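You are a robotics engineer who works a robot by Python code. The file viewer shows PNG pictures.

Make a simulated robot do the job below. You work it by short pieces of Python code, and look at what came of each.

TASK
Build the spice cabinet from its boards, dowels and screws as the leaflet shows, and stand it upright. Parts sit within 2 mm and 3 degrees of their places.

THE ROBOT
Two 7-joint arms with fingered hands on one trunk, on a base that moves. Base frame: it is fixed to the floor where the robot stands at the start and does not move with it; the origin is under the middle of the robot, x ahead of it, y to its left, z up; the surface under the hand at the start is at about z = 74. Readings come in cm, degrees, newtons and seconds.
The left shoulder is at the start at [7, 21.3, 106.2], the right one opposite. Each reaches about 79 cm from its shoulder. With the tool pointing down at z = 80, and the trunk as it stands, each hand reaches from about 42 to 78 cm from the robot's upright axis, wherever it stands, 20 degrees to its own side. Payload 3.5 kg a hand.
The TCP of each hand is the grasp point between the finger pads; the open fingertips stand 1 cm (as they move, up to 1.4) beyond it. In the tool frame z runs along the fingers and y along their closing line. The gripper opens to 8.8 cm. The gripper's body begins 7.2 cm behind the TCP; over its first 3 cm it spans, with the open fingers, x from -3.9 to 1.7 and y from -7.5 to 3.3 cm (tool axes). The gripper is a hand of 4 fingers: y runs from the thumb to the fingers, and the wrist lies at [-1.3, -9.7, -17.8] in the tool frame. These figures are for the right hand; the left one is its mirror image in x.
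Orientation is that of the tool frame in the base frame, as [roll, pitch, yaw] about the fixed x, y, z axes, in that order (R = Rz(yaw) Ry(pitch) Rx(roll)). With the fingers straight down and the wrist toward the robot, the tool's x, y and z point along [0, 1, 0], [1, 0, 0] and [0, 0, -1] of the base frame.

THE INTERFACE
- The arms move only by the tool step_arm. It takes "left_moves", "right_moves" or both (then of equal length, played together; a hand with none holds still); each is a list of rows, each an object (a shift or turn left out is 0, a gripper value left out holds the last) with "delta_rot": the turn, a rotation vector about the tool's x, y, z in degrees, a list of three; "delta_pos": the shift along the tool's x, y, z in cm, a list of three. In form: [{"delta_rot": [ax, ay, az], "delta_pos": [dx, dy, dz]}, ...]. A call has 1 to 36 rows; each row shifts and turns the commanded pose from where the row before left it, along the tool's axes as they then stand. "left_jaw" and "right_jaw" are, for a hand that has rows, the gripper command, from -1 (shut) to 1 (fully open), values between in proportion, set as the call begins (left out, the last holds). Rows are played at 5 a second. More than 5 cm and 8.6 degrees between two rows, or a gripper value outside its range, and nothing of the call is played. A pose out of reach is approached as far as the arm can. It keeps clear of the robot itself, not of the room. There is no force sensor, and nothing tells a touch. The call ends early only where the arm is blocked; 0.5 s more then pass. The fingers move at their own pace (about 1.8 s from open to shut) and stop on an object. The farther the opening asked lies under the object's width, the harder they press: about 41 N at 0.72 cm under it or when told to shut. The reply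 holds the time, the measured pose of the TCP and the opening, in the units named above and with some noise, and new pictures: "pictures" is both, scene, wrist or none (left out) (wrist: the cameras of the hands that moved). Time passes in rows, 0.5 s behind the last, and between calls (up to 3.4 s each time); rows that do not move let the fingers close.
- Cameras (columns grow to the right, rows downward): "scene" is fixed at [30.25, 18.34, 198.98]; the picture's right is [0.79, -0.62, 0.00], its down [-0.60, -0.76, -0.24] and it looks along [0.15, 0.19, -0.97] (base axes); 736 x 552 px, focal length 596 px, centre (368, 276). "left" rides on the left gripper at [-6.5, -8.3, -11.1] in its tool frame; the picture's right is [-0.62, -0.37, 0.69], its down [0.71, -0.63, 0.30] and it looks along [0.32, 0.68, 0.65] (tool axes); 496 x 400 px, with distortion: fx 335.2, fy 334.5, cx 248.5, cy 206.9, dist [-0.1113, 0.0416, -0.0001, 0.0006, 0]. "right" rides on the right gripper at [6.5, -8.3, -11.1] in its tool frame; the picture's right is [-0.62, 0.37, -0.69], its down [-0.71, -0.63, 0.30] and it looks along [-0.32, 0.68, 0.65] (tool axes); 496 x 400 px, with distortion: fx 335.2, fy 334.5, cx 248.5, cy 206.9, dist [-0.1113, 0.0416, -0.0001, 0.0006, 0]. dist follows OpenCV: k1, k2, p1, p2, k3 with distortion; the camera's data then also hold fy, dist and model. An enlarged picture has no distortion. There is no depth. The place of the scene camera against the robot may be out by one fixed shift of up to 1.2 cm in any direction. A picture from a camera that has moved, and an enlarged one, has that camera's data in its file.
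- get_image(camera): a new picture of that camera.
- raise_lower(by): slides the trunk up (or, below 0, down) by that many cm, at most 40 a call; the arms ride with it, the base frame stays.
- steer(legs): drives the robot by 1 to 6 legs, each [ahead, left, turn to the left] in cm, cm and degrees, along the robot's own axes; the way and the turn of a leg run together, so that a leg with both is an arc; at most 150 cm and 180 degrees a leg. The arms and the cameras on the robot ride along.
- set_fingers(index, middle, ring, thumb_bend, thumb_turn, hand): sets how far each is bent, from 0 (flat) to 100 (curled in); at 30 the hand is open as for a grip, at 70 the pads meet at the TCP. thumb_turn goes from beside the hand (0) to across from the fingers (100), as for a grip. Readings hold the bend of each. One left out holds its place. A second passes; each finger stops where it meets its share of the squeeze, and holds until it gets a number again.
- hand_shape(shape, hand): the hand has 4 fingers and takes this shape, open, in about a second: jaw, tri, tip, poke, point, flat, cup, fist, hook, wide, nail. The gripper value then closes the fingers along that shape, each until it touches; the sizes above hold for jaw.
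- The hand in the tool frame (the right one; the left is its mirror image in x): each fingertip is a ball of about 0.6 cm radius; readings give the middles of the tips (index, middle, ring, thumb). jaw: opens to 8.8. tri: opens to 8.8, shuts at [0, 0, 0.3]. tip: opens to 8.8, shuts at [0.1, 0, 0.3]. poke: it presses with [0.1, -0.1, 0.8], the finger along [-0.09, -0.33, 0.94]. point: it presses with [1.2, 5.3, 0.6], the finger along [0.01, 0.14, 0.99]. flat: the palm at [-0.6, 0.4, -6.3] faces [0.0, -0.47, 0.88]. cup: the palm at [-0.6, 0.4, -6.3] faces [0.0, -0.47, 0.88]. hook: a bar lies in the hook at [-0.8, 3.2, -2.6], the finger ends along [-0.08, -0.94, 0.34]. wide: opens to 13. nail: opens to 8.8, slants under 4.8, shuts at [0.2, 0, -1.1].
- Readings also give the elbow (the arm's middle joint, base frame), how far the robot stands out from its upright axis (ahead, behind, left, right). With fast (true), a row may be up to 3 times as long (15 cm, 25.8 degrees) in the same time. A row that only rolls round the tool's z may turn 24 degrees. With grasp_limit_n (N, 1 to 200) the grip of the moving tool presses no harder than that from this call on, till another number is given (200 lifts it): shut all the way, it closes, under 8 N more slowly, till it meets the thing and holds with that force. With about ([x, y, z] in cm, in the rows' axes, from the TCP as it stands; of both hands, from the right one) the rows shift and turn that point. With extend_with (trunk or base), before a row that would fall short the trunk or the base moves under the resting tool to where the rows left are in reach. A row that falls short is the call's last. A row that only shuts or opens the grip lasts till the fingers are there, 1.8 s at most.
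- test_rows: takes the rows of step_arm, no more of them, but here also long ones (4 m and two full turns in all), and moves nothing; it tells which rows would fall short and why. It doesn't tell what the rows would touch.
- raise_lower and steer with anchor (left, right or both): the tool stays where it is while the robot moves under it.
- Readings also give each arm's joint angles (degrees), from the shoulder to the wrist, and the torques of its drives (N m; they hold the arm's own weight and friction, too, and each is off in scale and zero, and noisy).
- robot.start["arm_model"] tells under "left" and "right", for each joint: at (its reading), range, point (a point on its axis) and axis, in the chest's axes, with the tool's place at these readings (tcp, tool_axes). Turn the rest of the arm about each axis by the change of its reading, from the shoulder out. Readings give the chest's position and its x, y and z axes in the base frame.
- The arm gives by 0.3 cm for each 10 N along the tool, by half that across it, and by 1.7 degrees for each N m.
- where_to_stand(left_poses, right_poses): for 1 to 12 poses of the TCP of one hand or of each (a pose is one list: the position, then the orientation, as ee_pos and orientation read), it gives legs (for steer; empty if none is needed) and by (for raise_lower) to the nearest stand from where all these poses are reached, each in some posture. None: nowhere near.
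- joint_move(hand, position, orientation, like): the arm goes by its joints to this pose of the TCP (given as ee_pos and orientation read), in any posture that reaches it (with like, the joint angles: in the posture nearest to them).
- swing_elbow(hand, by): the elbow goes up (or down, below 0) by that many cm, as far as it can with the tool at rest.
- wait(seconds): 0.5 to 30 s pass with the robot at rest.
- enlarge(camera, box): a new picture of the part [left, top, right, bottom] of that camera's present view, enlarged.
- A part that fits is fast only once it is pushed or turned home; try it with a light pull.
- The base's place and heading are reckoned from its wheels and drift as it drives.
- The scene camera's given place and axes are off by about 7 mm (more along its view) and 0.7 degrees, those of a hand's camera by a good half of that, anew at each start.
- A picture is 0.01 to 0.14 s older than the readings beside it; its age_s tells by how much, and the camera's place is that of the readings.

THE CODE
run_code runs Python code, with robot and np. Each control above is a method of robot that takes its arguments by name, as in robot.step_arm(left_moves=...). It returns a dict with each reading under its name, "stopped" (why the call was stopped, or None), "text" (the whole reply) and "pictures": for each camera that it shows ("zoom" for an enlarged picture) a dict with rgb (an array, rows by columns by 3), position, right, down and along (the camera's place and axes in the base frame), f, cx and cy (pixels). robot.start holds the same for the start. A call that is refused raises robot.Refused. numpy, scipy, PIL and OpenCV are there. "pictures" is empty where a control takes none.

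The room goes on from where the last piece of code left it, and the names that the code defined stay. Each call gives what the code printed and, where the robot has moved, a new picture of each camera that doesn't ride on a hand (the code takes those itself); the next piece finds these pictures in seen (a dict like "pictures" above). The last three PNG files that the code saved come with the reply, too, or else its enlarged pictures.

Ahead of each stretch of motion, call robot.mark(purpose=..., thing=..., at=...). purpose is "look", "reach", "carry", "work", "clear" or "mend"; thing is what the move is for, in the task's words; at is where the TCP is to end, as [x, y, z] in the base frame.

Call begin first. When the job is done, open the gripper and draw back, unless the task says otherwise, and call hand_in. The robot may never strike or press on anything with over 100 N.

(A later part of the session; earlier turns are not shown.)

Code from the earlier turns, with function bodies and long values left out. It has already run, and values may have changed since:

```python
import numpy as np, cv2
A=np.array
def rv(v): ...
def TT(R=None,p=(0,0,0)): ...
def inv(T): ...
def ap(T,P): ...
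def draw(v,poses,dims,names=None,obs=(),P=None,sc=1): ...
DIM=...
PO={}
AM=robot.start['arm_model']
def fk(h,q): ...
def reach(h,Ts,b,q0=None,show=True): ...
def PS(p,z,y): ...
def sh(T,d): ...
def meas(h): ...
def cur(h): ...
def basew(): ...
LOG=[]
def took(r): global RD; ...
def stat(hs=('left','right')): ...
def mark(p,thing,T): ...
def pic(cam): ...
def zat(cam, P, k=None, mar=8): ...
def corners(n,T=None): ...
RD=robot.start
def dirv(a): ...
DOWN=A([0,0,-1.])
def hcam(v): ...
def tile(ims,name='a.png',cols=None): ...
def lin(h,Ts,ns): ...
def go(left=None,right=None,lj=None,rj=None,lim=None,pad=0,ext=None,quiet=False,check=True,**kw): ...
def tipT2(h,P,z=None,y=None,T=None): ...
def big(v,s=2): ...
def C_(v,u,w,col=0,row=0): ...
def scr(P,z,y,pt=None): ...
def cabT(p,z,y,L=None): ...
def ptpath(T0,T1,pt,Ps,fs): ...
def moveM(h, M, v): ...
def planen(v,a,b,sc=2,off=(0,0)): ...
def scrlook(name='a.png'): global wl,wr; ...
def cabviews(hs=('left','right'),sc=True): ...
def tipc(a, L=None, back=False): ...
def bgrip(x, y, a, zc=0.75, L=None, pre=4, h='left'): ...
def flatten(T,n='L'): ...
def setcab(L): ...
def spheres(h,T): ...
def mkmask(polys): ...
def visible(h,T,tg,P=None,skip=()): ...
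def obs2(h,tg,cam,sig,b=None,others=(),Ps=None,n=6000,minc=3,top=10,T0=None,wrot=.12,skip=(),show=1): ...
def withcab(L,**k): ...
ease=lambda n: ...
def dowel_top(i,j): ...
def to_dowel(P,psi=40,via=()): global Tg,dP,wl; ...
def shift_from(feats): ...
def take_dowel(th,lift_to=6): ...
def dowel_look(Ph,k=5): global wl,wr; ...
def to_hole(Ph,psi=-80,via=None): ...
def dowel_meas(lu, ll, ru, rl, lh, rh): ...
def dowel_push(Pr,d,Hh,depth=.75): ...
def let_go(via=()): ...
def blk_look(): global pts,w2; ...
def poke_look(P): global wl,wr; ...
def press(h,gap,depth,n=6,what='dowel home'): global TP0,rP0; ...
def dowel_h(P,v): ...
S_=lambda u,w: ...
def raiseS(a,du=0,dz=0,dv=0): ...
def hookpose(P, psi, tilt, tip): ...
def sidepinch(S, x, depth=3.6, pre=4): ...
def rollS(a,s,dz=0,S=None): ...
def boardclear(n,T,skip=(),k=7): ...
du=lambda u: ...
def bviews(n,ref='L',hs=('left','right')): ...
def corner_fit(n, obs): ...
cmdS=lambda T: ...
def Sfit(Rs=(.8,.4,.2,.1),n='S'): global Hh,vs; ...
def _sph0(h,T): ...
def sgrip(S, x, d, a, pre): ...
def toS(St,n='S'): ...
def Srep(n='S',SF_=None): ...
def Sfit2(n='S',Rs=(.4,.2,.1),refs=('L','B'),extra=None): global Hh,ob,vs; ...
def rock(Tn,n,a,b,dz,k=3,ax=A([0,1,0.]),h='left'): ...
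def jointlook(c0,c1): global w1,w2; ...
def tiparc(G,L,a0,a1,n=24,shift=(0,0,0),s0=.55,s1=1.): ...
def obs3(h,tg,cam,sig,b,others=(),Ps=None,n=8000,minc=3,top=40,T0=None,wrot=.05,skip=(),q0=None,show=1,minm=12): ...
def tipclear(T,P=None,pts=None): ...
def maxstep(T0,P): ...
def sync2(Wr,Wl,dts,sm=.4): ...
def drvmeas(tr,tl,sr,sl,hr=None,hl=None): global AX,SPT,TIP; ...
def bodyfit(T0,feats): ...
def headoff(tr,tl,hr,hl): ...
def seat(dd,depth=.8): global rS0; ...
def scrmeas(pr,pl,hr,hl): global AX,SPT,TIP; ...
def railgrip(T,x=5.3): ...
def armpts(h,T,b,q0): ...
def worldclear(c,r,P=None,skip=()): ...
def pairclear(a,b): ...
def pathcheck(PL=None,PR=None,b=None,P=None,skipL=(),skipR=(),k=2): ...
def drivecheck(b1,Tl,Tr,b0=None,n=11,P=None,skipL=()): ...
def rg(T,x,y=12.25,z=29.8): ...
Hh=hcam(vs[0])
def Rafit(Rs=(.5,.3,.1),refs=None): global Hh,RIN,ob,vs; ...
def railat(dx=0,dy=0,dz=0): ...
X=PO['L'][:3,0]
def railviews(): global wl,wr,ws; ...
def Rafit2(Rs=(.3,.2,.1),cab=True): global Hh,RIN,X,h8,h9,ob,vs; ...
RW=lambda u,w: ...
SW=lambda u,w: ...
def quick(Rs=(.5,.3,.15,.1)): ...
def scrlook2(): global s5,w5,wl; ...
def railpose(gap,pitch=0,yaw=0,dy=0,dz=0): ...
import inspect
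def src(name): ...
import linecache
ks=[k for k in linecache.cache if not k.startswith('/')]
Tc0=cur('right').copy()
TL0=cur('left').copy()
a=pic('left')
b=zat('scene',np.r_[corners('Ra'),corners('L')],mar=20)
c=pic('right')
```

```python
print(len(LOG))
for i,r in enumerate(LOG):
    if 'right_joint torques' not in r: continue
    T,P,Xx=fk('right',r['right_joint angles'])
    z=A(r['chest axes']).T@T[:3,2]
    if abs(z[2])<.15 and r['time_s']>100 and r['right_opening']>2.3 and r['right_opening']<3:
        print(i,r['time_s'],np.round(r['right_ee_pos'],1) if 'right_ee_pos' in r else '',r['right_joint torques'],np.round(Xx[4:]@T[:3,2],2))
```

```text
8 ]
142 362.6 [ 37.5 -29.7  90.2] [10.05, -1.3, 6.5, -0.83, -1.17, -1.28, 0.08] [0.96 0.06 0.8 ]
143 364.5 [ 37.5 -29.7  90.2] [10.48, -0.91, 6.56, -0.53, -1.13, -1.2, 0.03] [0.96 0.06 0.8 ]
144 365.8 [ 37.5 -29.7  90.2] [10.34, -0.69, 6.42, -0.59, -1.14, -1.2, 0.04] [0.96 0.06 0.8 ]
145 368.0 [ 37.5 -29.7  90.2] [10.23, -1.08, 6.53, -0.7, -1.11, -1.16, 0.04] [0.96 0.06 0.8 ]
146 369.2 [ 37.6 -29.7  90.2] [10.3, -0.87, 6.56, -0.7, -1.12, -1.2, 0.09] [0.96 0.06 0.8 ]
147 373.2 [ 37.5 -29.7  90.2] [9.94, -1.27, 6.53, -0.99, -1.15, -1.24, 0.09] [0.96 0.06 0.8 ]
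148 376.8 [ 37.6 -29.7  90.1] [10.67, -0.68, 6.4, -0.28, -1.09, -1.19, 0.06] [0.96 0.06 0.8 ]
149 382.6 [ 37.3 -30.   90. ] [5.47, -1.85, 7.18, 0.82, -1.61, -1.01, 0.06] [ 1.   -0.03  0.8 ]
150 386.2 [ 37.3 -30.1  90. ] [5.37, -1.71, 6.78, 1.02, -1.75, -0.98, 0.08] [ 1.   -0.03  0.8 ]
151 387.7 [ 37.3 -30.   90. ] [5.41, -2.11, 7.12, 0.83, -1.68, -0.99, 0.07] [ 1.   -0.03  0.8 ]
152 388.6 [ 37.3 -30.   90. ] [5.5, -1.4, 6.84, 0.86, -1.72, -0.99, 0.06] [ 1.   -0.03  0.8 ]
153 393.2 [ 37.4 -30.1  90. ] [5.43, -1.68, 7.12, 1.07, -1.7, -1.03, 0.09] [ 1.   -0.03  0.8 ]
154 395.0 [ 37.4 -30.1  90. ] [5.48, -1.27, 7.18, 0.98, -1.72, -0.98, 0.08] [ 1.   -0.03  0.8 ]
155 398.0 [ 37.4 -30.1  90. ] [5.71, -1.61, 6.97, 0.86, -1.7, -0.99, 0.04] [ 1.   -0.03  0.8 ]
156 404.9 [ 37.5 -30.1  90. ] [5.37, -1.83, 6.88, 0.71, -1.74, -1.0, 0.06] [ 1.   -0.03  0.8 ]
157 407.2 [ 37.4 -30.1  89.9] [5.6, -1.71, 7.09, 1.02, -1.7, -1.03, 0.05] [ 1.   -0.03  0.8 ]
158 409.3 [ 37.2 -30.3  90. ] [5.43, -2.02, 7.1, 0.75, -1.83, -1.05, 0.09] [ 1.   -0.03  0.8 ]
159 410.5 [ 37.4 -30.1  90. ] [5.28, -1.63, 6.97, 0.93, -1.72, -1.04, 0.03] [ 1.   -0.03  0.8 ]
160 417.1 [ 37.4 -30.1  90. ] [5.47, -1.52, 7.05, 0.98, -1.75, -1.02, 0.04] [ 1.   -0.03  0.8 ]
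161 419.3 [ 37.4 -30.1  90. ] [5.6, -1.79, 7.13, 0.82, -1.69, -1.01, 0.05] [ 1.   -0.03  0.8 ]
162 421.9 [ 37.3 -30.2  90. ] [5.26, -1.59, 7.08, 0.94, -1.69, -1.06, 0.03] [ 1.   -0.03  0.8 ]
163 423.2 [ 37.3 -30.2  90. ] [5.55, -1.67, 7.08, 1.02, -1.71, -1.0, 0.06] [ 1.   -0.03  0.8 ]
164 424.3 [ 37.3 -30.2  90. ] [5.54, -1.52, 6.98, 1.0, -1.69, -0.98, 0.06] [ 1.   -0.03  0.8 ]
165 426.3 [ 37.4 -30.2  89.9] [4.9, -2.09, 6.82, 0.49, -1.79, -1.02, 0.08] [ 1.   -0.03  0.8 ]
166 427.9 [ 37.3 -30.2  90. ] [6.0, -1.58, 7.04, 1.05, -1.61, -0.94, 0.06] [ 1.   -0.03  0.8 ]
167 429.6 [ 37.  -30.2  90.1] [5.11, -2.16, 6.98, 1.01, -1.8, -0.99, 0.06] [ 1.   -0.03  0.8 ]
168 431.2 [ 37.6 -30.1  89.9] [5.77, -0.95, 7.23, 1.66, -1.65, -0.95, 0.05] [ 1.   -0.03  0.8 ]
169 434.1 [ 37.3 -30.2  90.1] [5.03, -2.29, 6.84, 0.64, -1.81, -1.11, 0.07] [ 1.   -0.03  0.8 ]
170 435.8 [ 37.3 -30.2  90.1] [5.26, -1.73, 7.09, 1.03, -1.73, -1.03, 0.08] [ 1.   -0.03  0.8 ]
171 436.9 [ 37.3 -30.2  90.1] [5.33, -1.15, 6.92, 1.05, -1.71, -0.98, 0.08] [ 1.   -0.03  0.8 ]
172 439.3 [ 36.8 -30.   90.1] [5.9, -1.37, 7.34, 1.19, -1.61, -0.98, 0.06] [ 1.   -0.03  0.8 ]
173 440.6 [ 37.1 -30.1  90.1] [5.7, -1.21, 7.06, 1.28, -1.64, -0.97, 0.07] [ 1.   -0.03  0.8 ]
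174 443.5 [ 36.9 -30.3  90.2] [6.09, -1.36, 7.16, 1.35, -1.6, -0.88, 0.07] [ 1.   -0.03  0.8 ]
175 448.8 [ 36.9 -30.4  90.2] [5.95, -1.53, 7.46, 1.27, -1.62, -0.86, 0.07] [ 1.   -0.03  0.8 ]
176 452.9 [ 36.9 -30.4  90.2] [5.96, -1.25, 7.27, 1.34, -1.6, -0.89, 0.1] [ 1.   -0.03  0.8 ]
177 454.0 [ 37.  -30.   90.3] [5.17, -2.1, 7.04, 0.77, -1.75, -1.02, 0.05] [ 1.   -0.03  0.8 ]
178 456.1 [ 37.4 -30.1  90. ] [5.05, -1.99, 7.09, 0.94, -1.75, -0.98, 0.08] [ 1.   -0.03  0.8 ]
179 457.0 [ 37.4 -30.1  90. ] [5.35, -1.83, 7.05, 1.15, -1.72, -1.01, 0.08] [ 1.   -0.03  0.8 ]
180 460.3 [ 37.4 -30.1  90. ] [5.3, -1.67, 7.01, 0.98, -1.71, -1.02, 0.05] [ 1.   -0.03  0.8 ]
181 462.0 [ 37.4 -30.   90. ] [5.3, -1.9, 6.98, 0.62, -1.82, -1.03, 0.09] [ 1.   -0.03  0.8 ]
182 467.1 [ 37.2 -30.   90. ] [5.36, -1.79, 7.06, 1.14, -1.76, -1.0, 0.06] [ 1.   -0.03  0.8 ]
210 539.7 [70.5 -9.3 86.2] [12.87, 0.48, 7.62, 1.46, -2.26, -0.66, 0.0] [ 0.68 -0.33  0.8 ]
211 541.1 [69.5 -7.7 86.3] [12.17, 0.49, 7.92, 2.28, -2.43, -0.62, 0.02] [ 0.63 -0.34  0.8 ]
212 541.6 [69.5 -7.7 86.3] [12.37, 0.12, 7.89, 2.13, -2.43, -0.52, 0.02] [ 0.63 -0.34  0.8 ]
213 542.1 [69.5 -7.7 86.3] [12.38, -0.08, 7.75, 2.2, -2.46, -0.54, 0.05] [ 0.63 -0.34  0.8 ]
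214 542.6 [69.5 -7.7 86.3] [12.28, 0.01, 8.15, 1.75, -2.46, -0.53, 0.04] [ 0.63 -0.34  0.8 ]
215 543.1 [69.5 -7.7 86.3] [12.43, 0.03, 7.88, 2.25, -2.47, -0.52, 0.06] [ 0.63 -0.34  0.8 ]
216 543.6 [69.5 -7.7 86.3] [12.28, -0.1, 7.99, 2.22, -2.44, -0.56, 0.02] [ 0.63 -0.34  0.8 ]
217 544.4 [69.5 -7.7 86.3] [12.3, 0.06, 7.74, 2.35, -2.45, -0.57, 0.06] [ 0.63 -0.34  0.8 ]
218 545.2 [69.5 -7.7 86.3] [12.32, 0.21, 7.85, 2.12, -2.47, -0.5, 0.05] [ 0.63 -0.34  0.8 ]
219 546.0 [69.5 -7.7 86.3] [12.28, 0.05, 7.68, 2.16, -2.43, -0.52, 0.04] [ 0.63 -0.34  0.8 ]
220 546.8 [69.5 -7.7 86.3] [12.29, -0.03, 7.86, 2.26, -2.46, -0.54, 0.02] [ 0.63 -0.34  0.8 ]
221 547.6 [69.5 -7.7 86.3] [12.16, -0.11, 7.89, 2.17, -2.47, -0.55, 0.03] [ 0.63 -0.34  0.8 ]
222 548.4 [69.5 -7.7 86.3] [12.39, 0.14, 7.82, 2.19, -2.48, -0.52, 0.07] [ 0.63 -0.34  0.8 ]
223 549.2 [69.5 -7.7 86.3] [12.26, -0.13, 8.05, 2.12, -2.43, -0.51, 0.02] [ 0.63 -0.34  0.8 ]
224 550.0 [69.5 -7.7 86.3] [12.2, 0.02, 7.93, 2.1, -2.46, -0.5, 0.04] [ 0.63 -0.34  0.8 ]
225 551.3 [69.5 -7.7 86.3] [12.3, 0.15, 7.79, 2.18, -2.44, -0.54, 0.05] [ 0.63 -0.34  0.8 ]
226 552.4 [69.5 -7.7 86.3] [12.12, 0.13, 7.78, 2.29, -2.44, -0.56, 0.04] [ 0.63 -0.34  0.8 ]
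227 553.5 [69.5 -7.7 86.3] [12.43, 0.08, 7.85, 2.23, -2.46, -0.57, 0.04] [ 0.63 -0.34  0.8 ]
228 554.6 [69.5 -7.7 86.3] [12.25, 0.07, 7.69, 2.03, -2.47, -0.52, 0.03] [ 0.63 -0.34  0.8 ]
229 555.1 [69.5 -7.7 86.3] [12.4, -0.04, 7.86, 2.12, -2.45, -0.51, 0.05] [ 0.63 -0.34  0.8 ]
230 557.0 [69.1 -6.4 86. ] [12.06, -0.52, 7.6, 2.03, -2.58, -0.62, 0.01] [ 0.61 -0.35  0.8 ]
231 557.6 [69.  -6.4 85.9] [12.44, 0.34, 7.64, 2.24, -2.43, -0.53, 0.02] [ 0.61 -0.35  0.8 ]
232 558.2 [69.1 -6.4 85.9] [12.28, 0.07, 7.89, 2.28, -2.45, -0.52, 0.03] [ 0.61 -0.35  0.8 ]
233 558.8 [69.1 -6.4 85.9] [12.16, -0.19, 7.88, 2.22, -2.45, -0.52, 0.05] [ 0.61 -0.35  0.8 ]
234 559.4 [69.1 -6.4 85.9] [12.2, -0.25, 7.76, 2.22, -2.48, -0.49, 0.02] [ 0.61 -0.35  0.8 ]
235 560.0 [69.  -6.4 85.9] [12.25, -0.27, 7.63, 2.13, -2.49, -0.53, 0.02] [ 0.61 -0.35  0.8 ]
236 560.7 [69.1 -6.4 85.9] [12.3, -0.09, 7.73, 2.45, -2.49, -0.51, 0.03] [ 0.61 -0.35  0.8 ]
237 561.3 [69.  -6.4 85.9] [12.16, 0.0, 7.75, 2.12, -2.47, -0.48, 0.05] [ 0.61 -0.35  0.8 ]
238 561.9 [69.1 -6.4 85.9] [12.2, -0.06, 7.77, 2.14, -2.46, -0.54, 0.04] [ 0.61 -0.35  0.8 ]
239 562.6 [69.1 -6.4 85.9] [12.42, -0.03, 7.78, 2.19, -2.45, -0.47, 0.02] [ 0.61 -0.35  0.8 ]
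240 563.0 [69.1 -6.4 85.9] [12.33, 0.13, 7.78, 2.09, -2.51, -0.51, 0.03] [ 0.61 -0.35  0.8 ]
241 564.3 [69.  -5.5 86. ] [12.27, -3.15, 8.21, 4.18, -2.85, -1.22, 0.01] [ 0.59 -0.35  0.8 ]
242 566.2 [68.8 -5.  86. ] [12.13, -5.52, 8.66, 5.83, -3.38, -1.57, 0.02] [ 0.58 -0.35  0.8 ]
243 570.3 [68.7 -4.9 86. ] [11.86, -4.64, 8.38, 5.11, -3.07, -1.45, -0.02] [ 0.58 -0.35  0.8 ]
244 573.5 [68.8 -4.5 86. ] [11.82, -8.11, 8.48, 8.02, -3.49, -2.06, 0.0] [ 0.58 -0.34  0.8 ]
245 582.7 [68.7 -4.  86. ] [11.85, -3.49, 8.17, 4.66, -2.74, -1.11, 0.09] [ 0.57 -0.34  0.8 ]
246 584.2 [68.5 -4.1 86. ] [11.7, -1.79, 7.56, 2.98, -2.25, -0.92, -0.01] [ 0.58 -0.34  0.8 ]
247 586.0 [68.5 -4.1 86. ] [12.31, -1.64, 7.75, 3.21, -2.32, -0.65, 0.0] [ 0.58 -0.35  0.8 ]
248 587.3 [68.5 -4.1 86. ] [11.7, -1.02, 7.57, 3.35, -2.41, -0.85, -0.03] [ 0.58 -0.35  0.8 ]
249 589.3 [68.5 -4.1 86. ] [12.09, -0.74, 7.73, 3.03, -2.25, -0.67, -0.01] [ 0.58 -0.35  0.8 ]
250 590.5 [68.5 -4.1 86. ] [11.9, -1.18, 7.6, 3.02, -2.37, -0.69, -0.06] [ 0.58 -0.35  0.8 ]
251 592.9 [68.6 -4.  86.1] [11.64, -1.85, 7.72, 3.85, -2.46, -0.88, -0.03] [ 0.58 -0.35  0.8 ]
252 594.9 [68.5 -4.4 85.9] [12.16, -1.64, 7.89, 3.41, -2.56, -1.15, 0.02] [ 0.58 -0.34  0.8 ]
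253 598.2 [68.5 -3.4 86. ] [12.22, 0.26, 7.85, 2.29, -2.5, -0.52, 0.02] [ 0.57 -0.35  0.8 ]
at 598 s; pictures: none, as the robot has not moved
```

```python
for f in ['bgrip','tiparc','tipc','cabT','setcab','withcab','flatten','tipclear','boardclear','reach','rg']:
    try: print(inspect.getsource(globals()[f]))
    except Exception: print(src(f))
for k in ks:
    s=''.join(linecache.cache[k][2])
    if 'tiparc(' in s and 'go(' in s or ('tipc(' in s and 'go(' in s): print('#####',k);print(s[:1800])
```

```text
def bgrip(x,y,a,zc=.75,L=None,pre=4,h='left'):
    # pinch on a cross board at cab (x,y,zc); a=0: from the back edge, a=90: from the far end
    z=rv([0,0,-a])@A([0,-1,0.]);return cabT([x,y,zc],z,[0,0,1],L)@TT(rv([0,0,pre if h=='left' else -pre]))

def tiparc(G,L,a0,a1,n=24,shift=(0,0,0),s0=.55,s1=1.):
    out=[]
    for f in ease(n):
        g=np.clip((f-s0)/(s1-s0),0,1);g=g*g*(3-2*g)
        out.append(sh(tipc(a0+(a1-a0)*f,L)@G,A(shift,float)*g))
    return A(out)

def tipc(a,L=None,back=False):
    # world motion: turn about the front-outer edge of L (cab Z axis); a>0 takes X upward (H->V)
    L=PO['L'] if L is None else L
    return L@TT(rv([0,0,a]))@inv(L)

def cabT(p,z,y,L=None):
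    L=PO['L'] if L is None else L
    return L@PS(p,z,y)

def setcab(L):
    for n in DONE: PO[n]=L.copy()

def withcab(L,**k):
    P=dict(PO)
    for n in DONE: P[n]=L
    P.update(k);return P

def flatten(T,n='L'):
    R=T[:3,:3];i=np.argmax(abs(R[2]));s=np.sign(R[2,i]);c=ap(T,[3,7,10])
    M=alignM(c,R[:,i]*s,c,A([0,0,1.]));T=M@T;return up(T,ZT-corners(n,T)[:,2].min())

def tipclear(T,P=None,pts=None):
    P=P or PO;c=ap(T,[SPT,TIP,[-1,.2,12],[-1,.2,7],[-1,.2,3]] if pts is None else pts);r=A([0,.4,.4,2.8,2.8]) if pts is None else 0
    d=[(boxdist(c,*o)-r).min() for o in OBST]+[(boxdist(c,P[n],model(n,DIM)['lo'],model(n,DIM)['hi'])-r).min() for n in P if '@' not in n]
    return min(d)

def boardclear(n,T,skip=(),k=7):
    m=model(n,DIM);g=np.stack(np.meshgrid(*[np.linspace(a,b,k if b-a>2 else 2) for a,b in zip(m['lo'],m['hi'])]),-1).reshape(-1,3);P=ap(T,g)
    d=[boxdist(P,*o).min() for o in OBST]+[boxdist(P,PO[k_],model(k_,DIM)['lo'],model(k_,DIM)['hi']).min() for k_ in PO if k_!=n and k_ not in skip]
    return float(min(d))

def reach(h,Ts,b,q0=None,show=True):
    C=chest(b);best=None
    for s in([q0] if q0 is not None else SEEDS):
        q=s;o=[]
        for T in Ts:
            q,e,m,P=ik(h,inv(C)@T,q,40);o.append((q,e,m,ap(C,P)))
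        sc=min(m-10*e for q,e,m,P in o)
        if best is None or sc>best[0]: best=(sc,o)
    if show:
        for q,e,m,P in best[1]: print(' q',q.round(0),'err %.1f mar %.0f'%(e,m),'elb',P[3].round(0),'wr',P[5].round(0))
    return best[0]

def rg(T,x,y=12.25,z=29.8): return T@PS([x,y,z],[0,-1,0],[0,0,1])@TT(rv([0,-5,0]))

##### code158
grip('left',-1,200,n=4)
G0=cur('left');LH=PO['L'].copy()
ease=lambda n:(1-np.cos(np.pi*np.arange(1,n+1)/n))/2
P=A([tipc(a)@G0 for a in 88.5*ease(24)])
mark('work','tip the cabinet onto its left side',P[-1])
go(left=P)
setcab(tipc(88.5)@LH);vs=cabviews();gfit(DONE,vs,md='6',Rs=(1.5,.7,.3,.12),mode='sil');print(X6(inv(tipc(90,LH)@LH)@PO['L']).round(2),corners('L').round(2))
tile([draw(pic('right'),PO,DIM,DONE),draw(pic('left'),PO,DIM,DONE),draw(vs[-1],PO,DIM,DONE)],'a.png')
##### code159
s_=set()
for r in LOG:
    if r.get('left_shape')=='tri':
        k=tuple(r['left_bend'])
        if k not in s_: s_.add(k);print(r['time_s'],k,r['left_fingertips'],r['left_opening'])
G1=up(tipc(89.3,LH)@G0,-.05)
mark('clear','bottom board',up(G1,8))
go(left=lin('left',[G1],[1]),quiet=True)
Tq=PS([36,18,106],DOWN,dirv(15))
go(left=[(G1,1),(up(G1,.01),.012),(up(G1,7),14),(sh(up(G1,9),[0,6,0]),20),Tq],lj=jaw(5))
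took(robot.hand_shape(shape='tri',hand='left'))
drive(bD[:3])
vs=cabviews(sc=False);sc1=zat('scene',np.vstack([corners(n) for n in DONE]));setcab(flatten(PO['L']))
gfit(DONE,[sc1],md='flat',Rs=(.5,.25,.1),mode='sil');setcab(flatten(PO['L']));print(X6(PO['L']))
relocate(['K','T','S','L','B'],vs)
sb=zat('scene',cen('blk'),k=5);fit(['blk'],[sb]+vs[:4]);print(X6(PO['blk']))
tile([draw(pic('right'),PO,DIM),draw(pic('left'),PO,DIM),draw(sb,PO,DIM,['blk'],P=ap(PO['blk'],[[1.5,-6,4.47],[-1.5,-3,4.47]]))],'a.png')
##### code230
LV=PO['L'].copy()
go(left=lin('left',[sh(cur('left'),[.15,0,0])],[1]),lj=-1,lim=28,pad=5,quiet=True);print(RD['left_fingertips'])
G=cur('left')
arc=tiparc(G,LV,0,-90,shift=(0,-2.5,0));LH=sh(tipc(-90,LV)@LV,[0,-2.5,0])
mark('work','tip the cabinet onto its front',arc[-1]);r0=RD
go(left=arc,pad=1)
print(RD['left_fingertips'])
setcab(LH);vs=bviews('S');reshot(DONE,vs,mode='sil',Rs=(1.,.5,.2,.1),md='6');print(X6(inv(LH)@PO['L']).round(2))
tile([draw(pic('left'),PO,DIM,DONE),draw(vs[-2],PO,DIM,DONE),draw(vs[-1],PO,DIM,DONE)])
at 598 s; pictures: none, as the robot has not moved
```

```python
def railpose(gap,pitch=0,yaw=0,dy=0,dz=0,tw=0): return PO['L']@TT(None,[1.5+gap,11.95+dy,29.8+dz])@TT(rv([0,yaw,pitch])@rv([tw,0,0]))@TT(None,[-1.5,-11.95,-29.8])
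wl0=pic('left');ws0=zat('scene',np.r_[corners('Ra'),corners('L')],mar=20)
Pq=dict(PO);Pq['Ra']=railpose(.6,7,-7,.1,.1,62)
tile([big(draw(wl0,Pq,DIM,['Ra','L'])),draw(ws0,Pq,DIM,['Ra','L'],sc=1.35)],'a.png')
```

```text
at 598 s; pictures: a.png
```

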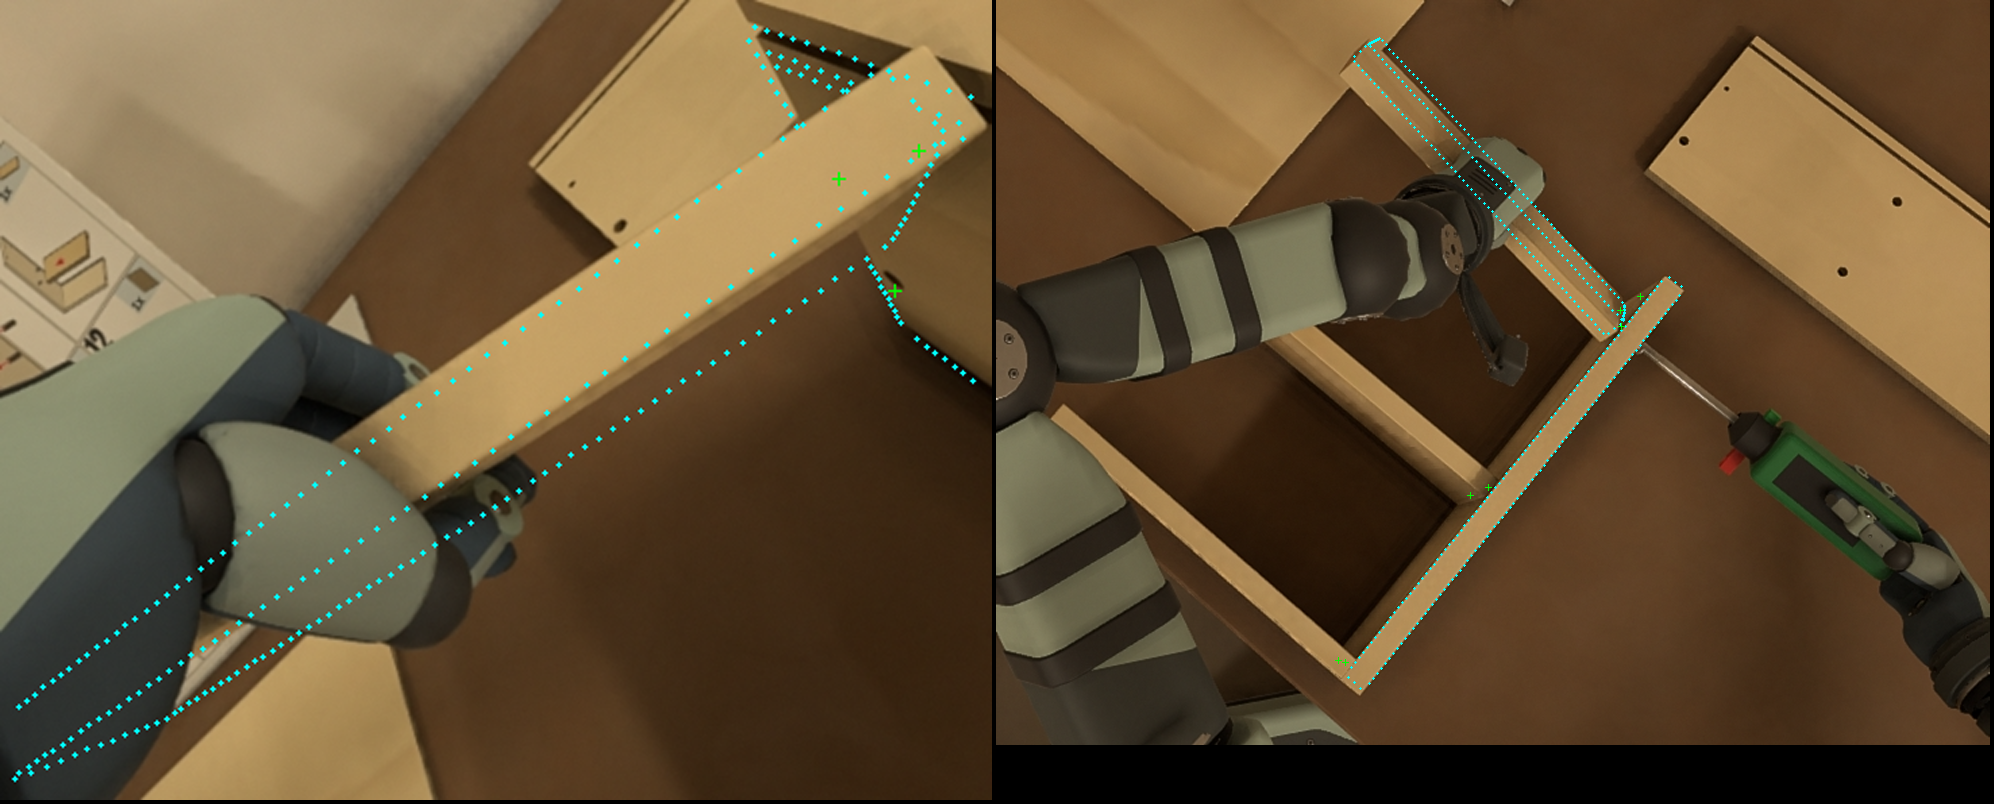

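```python
RIN=inv(hcam(wl0))@railpose(.75,10,-6,.35,.1,52)
Rafit2(Rs=(.7,.5,.3,.2,.1),cab=False)
tile([big(draw(wl0,PO,DIM,['Ra','L'])),draw(ws0,PO,DIM,['Ra','L'],sc=1.35)],'b.png')
cs=[[x,y,z] for x in [14] for y in (11.2,12.7) for z in (27.3,32.3)]
print(ap(RIN,cs).round(2), ap(RIN,[[1.5,11.95,29.8],[26.5,11.95,29.8]]).round(2))
```

```text
edges 1413 med 0.021 p90 0.085 | pts 1 med 0.042 max 0.127
cab moved [0. 0. 0. 0. 0. 0.] shots [ 0.26 -0.14  0.34  0.1  -0.01 -0.  ] [-0.04  0.34 -0.11 -0.24 -0.05  0.02]
in hand [ 0.55  1.23 -2.68 53.35  8.96 -2.42] tips [[11.6, 10.76, 32.0], [12.86, 9.88, 31.08], [14.12, 10.08, 31.7], [11.64, 10.99, 31.03]]
pilot off [ 0.57  0.42 -0.21] rot [51.27 -1.4   9.1 ] sd [0.01 0.01 0.04 0.18 0.09 0.06]
[[ 1.38 -1.01 -4.26]
 [ 1.9   1.97 -0.28]
 [ 1.08  0.18 -5.11]
 [ 1.6   3.17 -1.13]] [[-10.68  -0.18  -0.16]
 [ 13.67   2.34  -5.23]]
at 598 s; pictures: a.png, b.png
```

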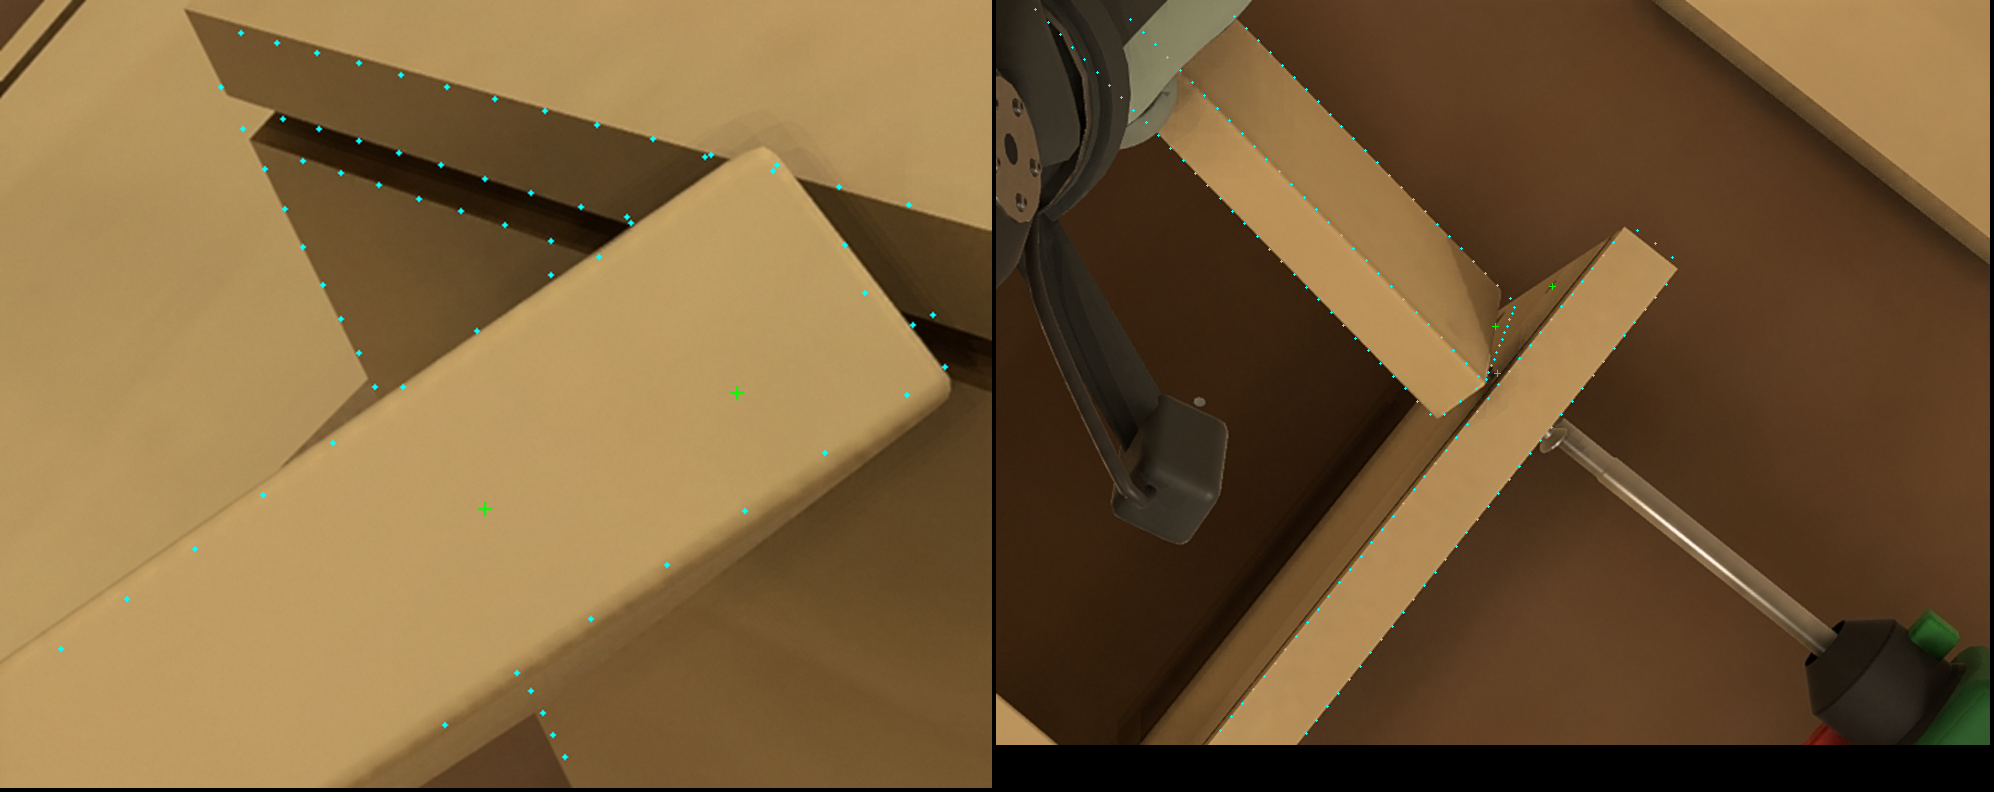

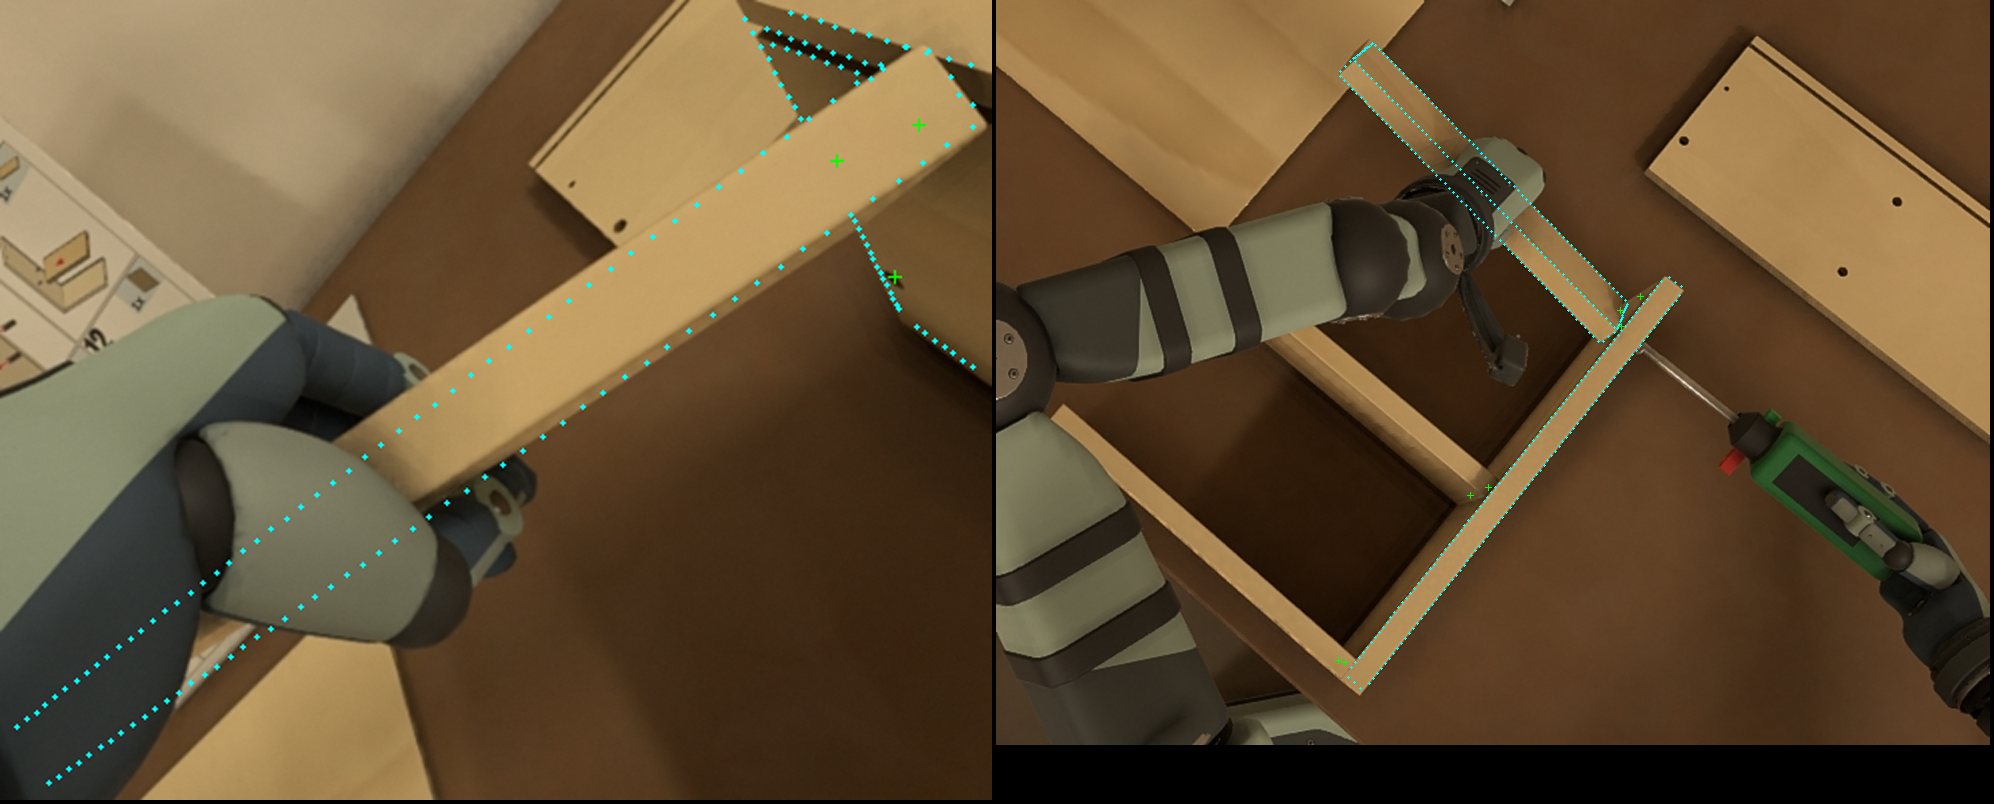

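```python
Ra0=PO['Ra'].copy();Hh0=Hh.copy()
print(basew())
for tw in (25,20,15,10):
  for pit in (0,-4,-7):
    T=toS(railpose(1.0,pit,0,-.05*abs(pit),0,tw),'Ra')
    a=armpts('left',T,basew(),RD['left_joint angles'])
    print(tw,pit,T[:3,3].round(1),'mar %.0f'%a[2],'clear %.1f'%worldclear(a[0],a[1],None,('Ra',)),a[3].round(0))
print(src('_sph0'));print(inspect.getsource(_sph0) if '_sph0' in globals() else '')
print(AM['left']['range'])
```

```text
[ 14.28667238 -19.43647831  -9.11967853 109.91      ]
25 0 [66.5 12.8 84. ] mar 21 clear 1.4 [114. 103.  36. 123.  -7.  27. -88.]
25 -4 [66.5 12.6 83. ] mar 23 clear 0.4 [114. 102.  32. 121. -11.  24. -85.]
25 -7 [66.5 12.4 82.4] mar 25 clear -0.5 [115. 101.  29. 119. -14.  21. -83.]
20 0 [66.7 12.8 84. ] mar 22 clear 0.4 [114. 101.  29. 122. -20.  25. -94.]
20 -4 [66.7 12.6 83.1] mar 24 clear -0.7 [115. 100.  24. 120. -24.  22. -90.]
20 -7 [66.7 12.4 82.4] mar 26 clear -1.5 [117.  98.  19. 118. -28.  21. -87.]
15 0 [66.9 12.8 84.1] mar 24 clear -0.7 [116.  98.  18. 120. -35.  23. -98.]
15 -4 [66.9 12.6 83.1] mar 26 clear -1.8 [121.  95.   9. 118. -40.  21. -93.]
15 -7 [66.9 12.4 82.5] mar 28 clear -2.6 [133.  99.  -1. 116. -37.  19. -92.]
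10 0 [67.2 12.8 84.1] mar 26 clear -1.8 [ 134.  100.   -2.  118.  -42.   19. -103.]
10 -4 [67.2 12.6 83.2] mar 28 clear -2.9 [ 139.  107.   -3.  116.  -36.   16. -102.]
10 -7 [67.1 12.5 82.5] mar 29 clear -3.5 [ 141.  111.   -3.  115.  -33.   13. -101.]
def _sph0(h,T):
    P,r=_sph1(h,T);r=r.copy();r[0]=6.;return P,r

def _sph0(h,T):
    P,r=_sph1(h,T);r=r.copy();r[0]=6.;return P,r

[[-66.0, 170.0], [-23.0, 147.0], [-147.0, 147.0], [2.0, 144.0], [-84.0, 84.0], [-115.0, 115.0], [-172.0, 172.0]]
at 598 s; pictures: none, as the robot has not moved
```

```python
LH=PO['L'].copy()
def tipf(a,L):
    # turn about the front edge of the free ends (cab X=26.5,Y=0); a<0 lifts L
    return L@TT(None,[26.5,0,0])@TT(rv([0,0,a]))@TT(None,[-26.5,0,0])@inv(L)
def lgrip(L,z=13.0,y=10.8,pre=4): return cabT([.75,y,z],[0,-1,0],[-1,0,0],L)@TT(rv([0,0,pre]))
def lampath(L,n=36,shift=(0,-14.5,0),a1=-90):
    out=[]
    for f in ease(n):
        g=np.clip(f/.42,0,1);g=g*g*(3-2*g)
        a=a1*(.35*f+.65*np.clip((f-.25)/.75,0,1)**1.15)
        out.append(sh(tipf(a,L)@L,A(shift)*g))
    return A(out)
LP=lampath(LH);LA=LP[-1];print(LA.round(2))
GP=[lgrip(T) for T in [LH]+list(LP[5::5])]
def rgl(L,x=9,tw=0,tilt=0,y=11.9): return L@TT(None,[x,11.95,29.8])@TT(rv([tw,0,0]))@PS([0,y-11.95,0],[0,-1,0],[0,0,1])@TT(rv([0,-5+tilt,0]))
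hd=ap(LA,[-1.5,11.95,29.8]);print(hd)
import itertools
res=[]
for bv,ba,bz in itertools.product((-19.4,-5,5,15,25),(-25,-9,5),(110,120,130)):
    b=[15,bv,ba,bz]
    m1=reach('left',GP,b,show=False);m2=reach('left',[sh(rgl(LA),[0,5,0]),rgl(LA),rgl(LA,tw=15)],b,show=False)
    m3=max((reach('right',[tipT2('right',hd+[0,0,dz],DOWN,dirv(p)) for dz in(2,-2)],b,show=False),p) for p in(20,60,100))
    print(b,round(m1),round(m2),round(m3[0]),m3[1])
```

```text
[[  0.    -0.     1.    36.87]
 [  0.     1.     0.    12.32]
 [ -1.     0.    -0.   100.48]
 [  0.     0.     0.     1.  ]]
[ 66.66385844  24.29682201 101.98455114]
[15, -19.4, -25, 110] -48 -25 -452 100
[15, -19.4, -25, 120] -153 -67 -468 100
[15, -19.4, -25, 130] -188 -90 -469 100
[15, -19.4, -9, 110] -15 -5 -338 100
[15, -19.4, -9, 120] -108 -34 -360 100
[15, -19.4, -9, 130] -155 -74 -381 100
[15, -19.4, 5, 110] -46 -17 -224 100
[15, -19.4, 5, 120] -98 -45 -238 100
[15, -19.4, 5, 130] -143 -85 -255 100
[15, -5, -25, 110] -50 32 -318 60
[15, -5, -25, 120] 3 12 -316 60
[15, -5, -25, 130] -54 -13 -320 60
[15, -5, -9, 110] 8 22 -201 100
[15, -5, -9, 120] -263 21 -202 60
[15, -5, -9, 130] -28 -14 -197 60
[15, -5, 5, 110] -17 41 -87 100
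[15, -5, 5, 120] 7 25 -98 100
[15, -5, 5, 130] -23 -31 -70 60
[15, 5, -25, 110] -51 36 -220 60
[15, 5, -25, 120] 5 16 -188 60
[15, 5, -25, 130] -105 -1 -197 60
[15, 5, -9, 110] 7 37 -98 60
[15, 5, -9, 120] 5 28 -69 60
[15, 5, -9, 130] 5 24 -41 60
[15, 5, 5, 110] 19 46 7 60
[15, 5, 5, 120] 24 40 15 60
[15, 5, 5, 130] 14 -4 20 60
[15, 15, -25, 110] -17 28 -109 60
[15, 15, -25, 120] 9 18 -82 60
[15, 15, -25, 130] -16 17 -62 60
[15, 15, -9, 110] 11 37 8 60
[15, 15, -9, 120] 21 36 15 60
[15, 15, -9, 130] 26 29 19 60
[15, 15, 5, 110] 18 47 27 60
[15, 15, 5, 120] 17 44 34 60
[15, 15, 5, 130] 15 17 38 60
[15, 25, -25, 110] 3 25 0 60
[15, 25, -25, 120] 17 26 9 60
[15, 25, -25, 130] 21 24 13 60
[15, 25, -9, 110] 16 35 24 60
[15, 25, -9, 120] 15 39 33 60
[15, 25, -9, 130] 12 34 36 60
[15, 25, 5, 110] -47 46 28 100
[15, 25, 5, 120] -62 46 38 100
[15, 25, 5, 130] -109 22 45 100
at 598 s; pictures: none, as the robot has not moved
```

```python
T1=toS(railpose(.9,-1.5,-3,-.05,0,34),'Ra');print(T1[:3,3].round(2))
Tr1=sh(cur('right'),-X*3.5)
mark('mend','rail (twisted in the grip): turn it back',T1)
go(right=lin('right',[Tr1],[5]),left=lin('left',[T1],[9]),pad=1)
RIN_=RIN.copy()
r=took(robot.set_fingers(thumb_bend=36,hand='left'));print(RD['left_fingertips'],RD['left_bend'])
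wl0=pic('left');ws0=zat('scene',np.r_[corners('Ra'),corners('L')],mar=20)
Pq=dict(PO);Pq['Ra']=railpose(.9,-8,0,-.4,0,0)
tile([big(draw(wl0,Pq,DIM,['Ra','L'])),draw(ws0,Pq,DIM,['Ra','L'],sc=1.35)],'a.png')
```

```text
[66.68 12.62 83.62]
left t 601 p [67.38 12.96 83.46] dp [ 0.7   0.33 -0.16] dr [ 0.14  0.17 -0.11] open 1.22 q [166, 74, -28, 118, -11, 22, -64] elb [ 33.  29. 116.]
right t 601 p [ 67.04 -18.98  85.93] dp [ 0.23  0.24 -0.16] dr [-0.18  0.23  0.18] open 2.57 q [76, 29, 83, 88, 21, -9, 34] elb [ 42. -57. 103.]
[[-0.57, 1.06, 0.09], [0.7, 0.08, -0.38], [2.2, 0.57, -0.41], [0.49, -4.78, 0.01]] [69.0, 74.0, 72.0, 38.0, 100.0]
at 602 s; pictures: scene, a.png
```

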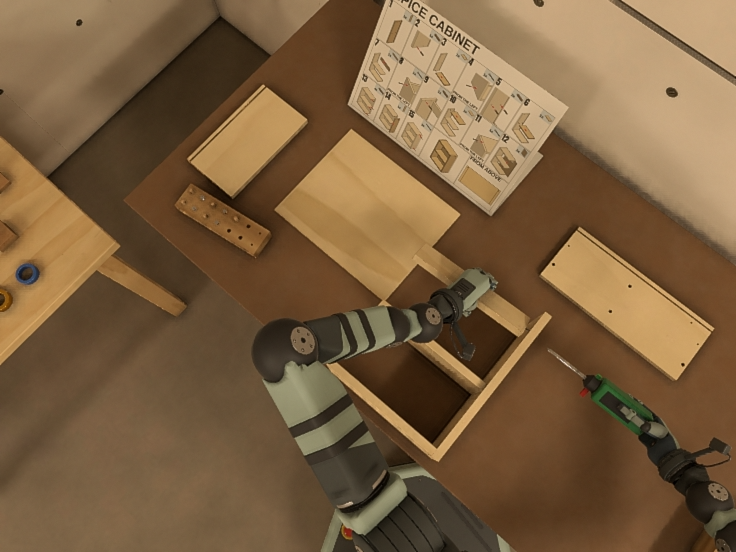

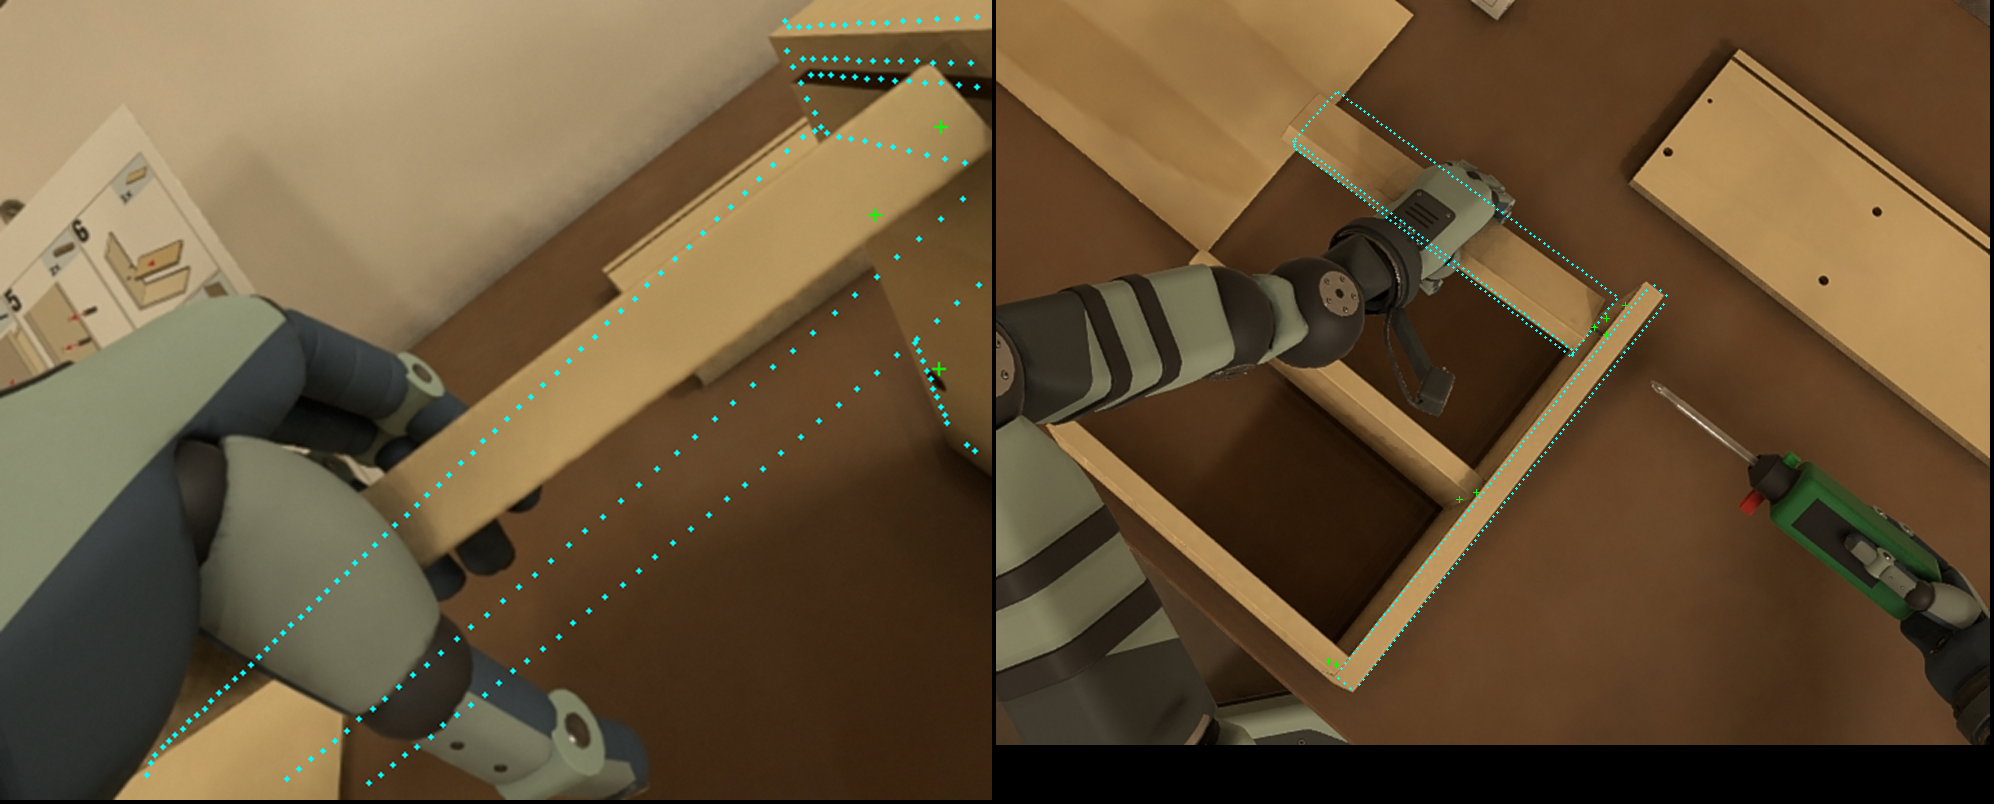

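```python
RIN=inv(hcam(wl0))@railpose(.9,-5,-3,-.2,0,28)
Rafit2(Rs=(.8,.6,.4,.3,.2,.1),cab=True)
tile([big(draw(wl0,PO,DIM,['Ra','L'])),draw(ws0,PO,DIM,['Ra','L'],sc=1.35)],'b.png')
print(ap(RIN,cs).round(2), ap(inv(PO['L'])@PO['Ra'],[[1.5,11.95,29.8],[26.5,11.95,29.8]]).round(2))
```

```text
edges 1594 med 0.012 p90 0.065 | pts 3 med 0.011 max 0.069
cab moved [ 0.02  0.   -0.03  0.    0.56  0.  ] shots [ 0.06  0.07 -0.03 -0.03  0.02 -0.1 ] [-0.1   0.07  0.1  -0.04  0.03  0.11]
in hand [ 1.02 -0.31 -1.86 54.59  1.36 -5.01] tips [[11.32, 12.36, 32.04], [12.62, 11.74, 31.2], [14.12, 12.06, 31.59], [12.34, 7.56, 28.7]]
pilot off [ 0.73  0.41 -0.31] rot [35.79 -2.53 -7.98] sd [0.03 0.02 0.04 0.22 0.13 0.16]
[[ 1.77 -2.6  -3.39]
 [ 2.2   0.28  0.67]
 [ 1.67 -1.38 -4.25]
 [ 2.09  1.5  -0.19]] [[ 2.23 12.36 29.49]
 [26.98  8.77 29.47]]
at 602 s; pictures: a.png, b.png
```

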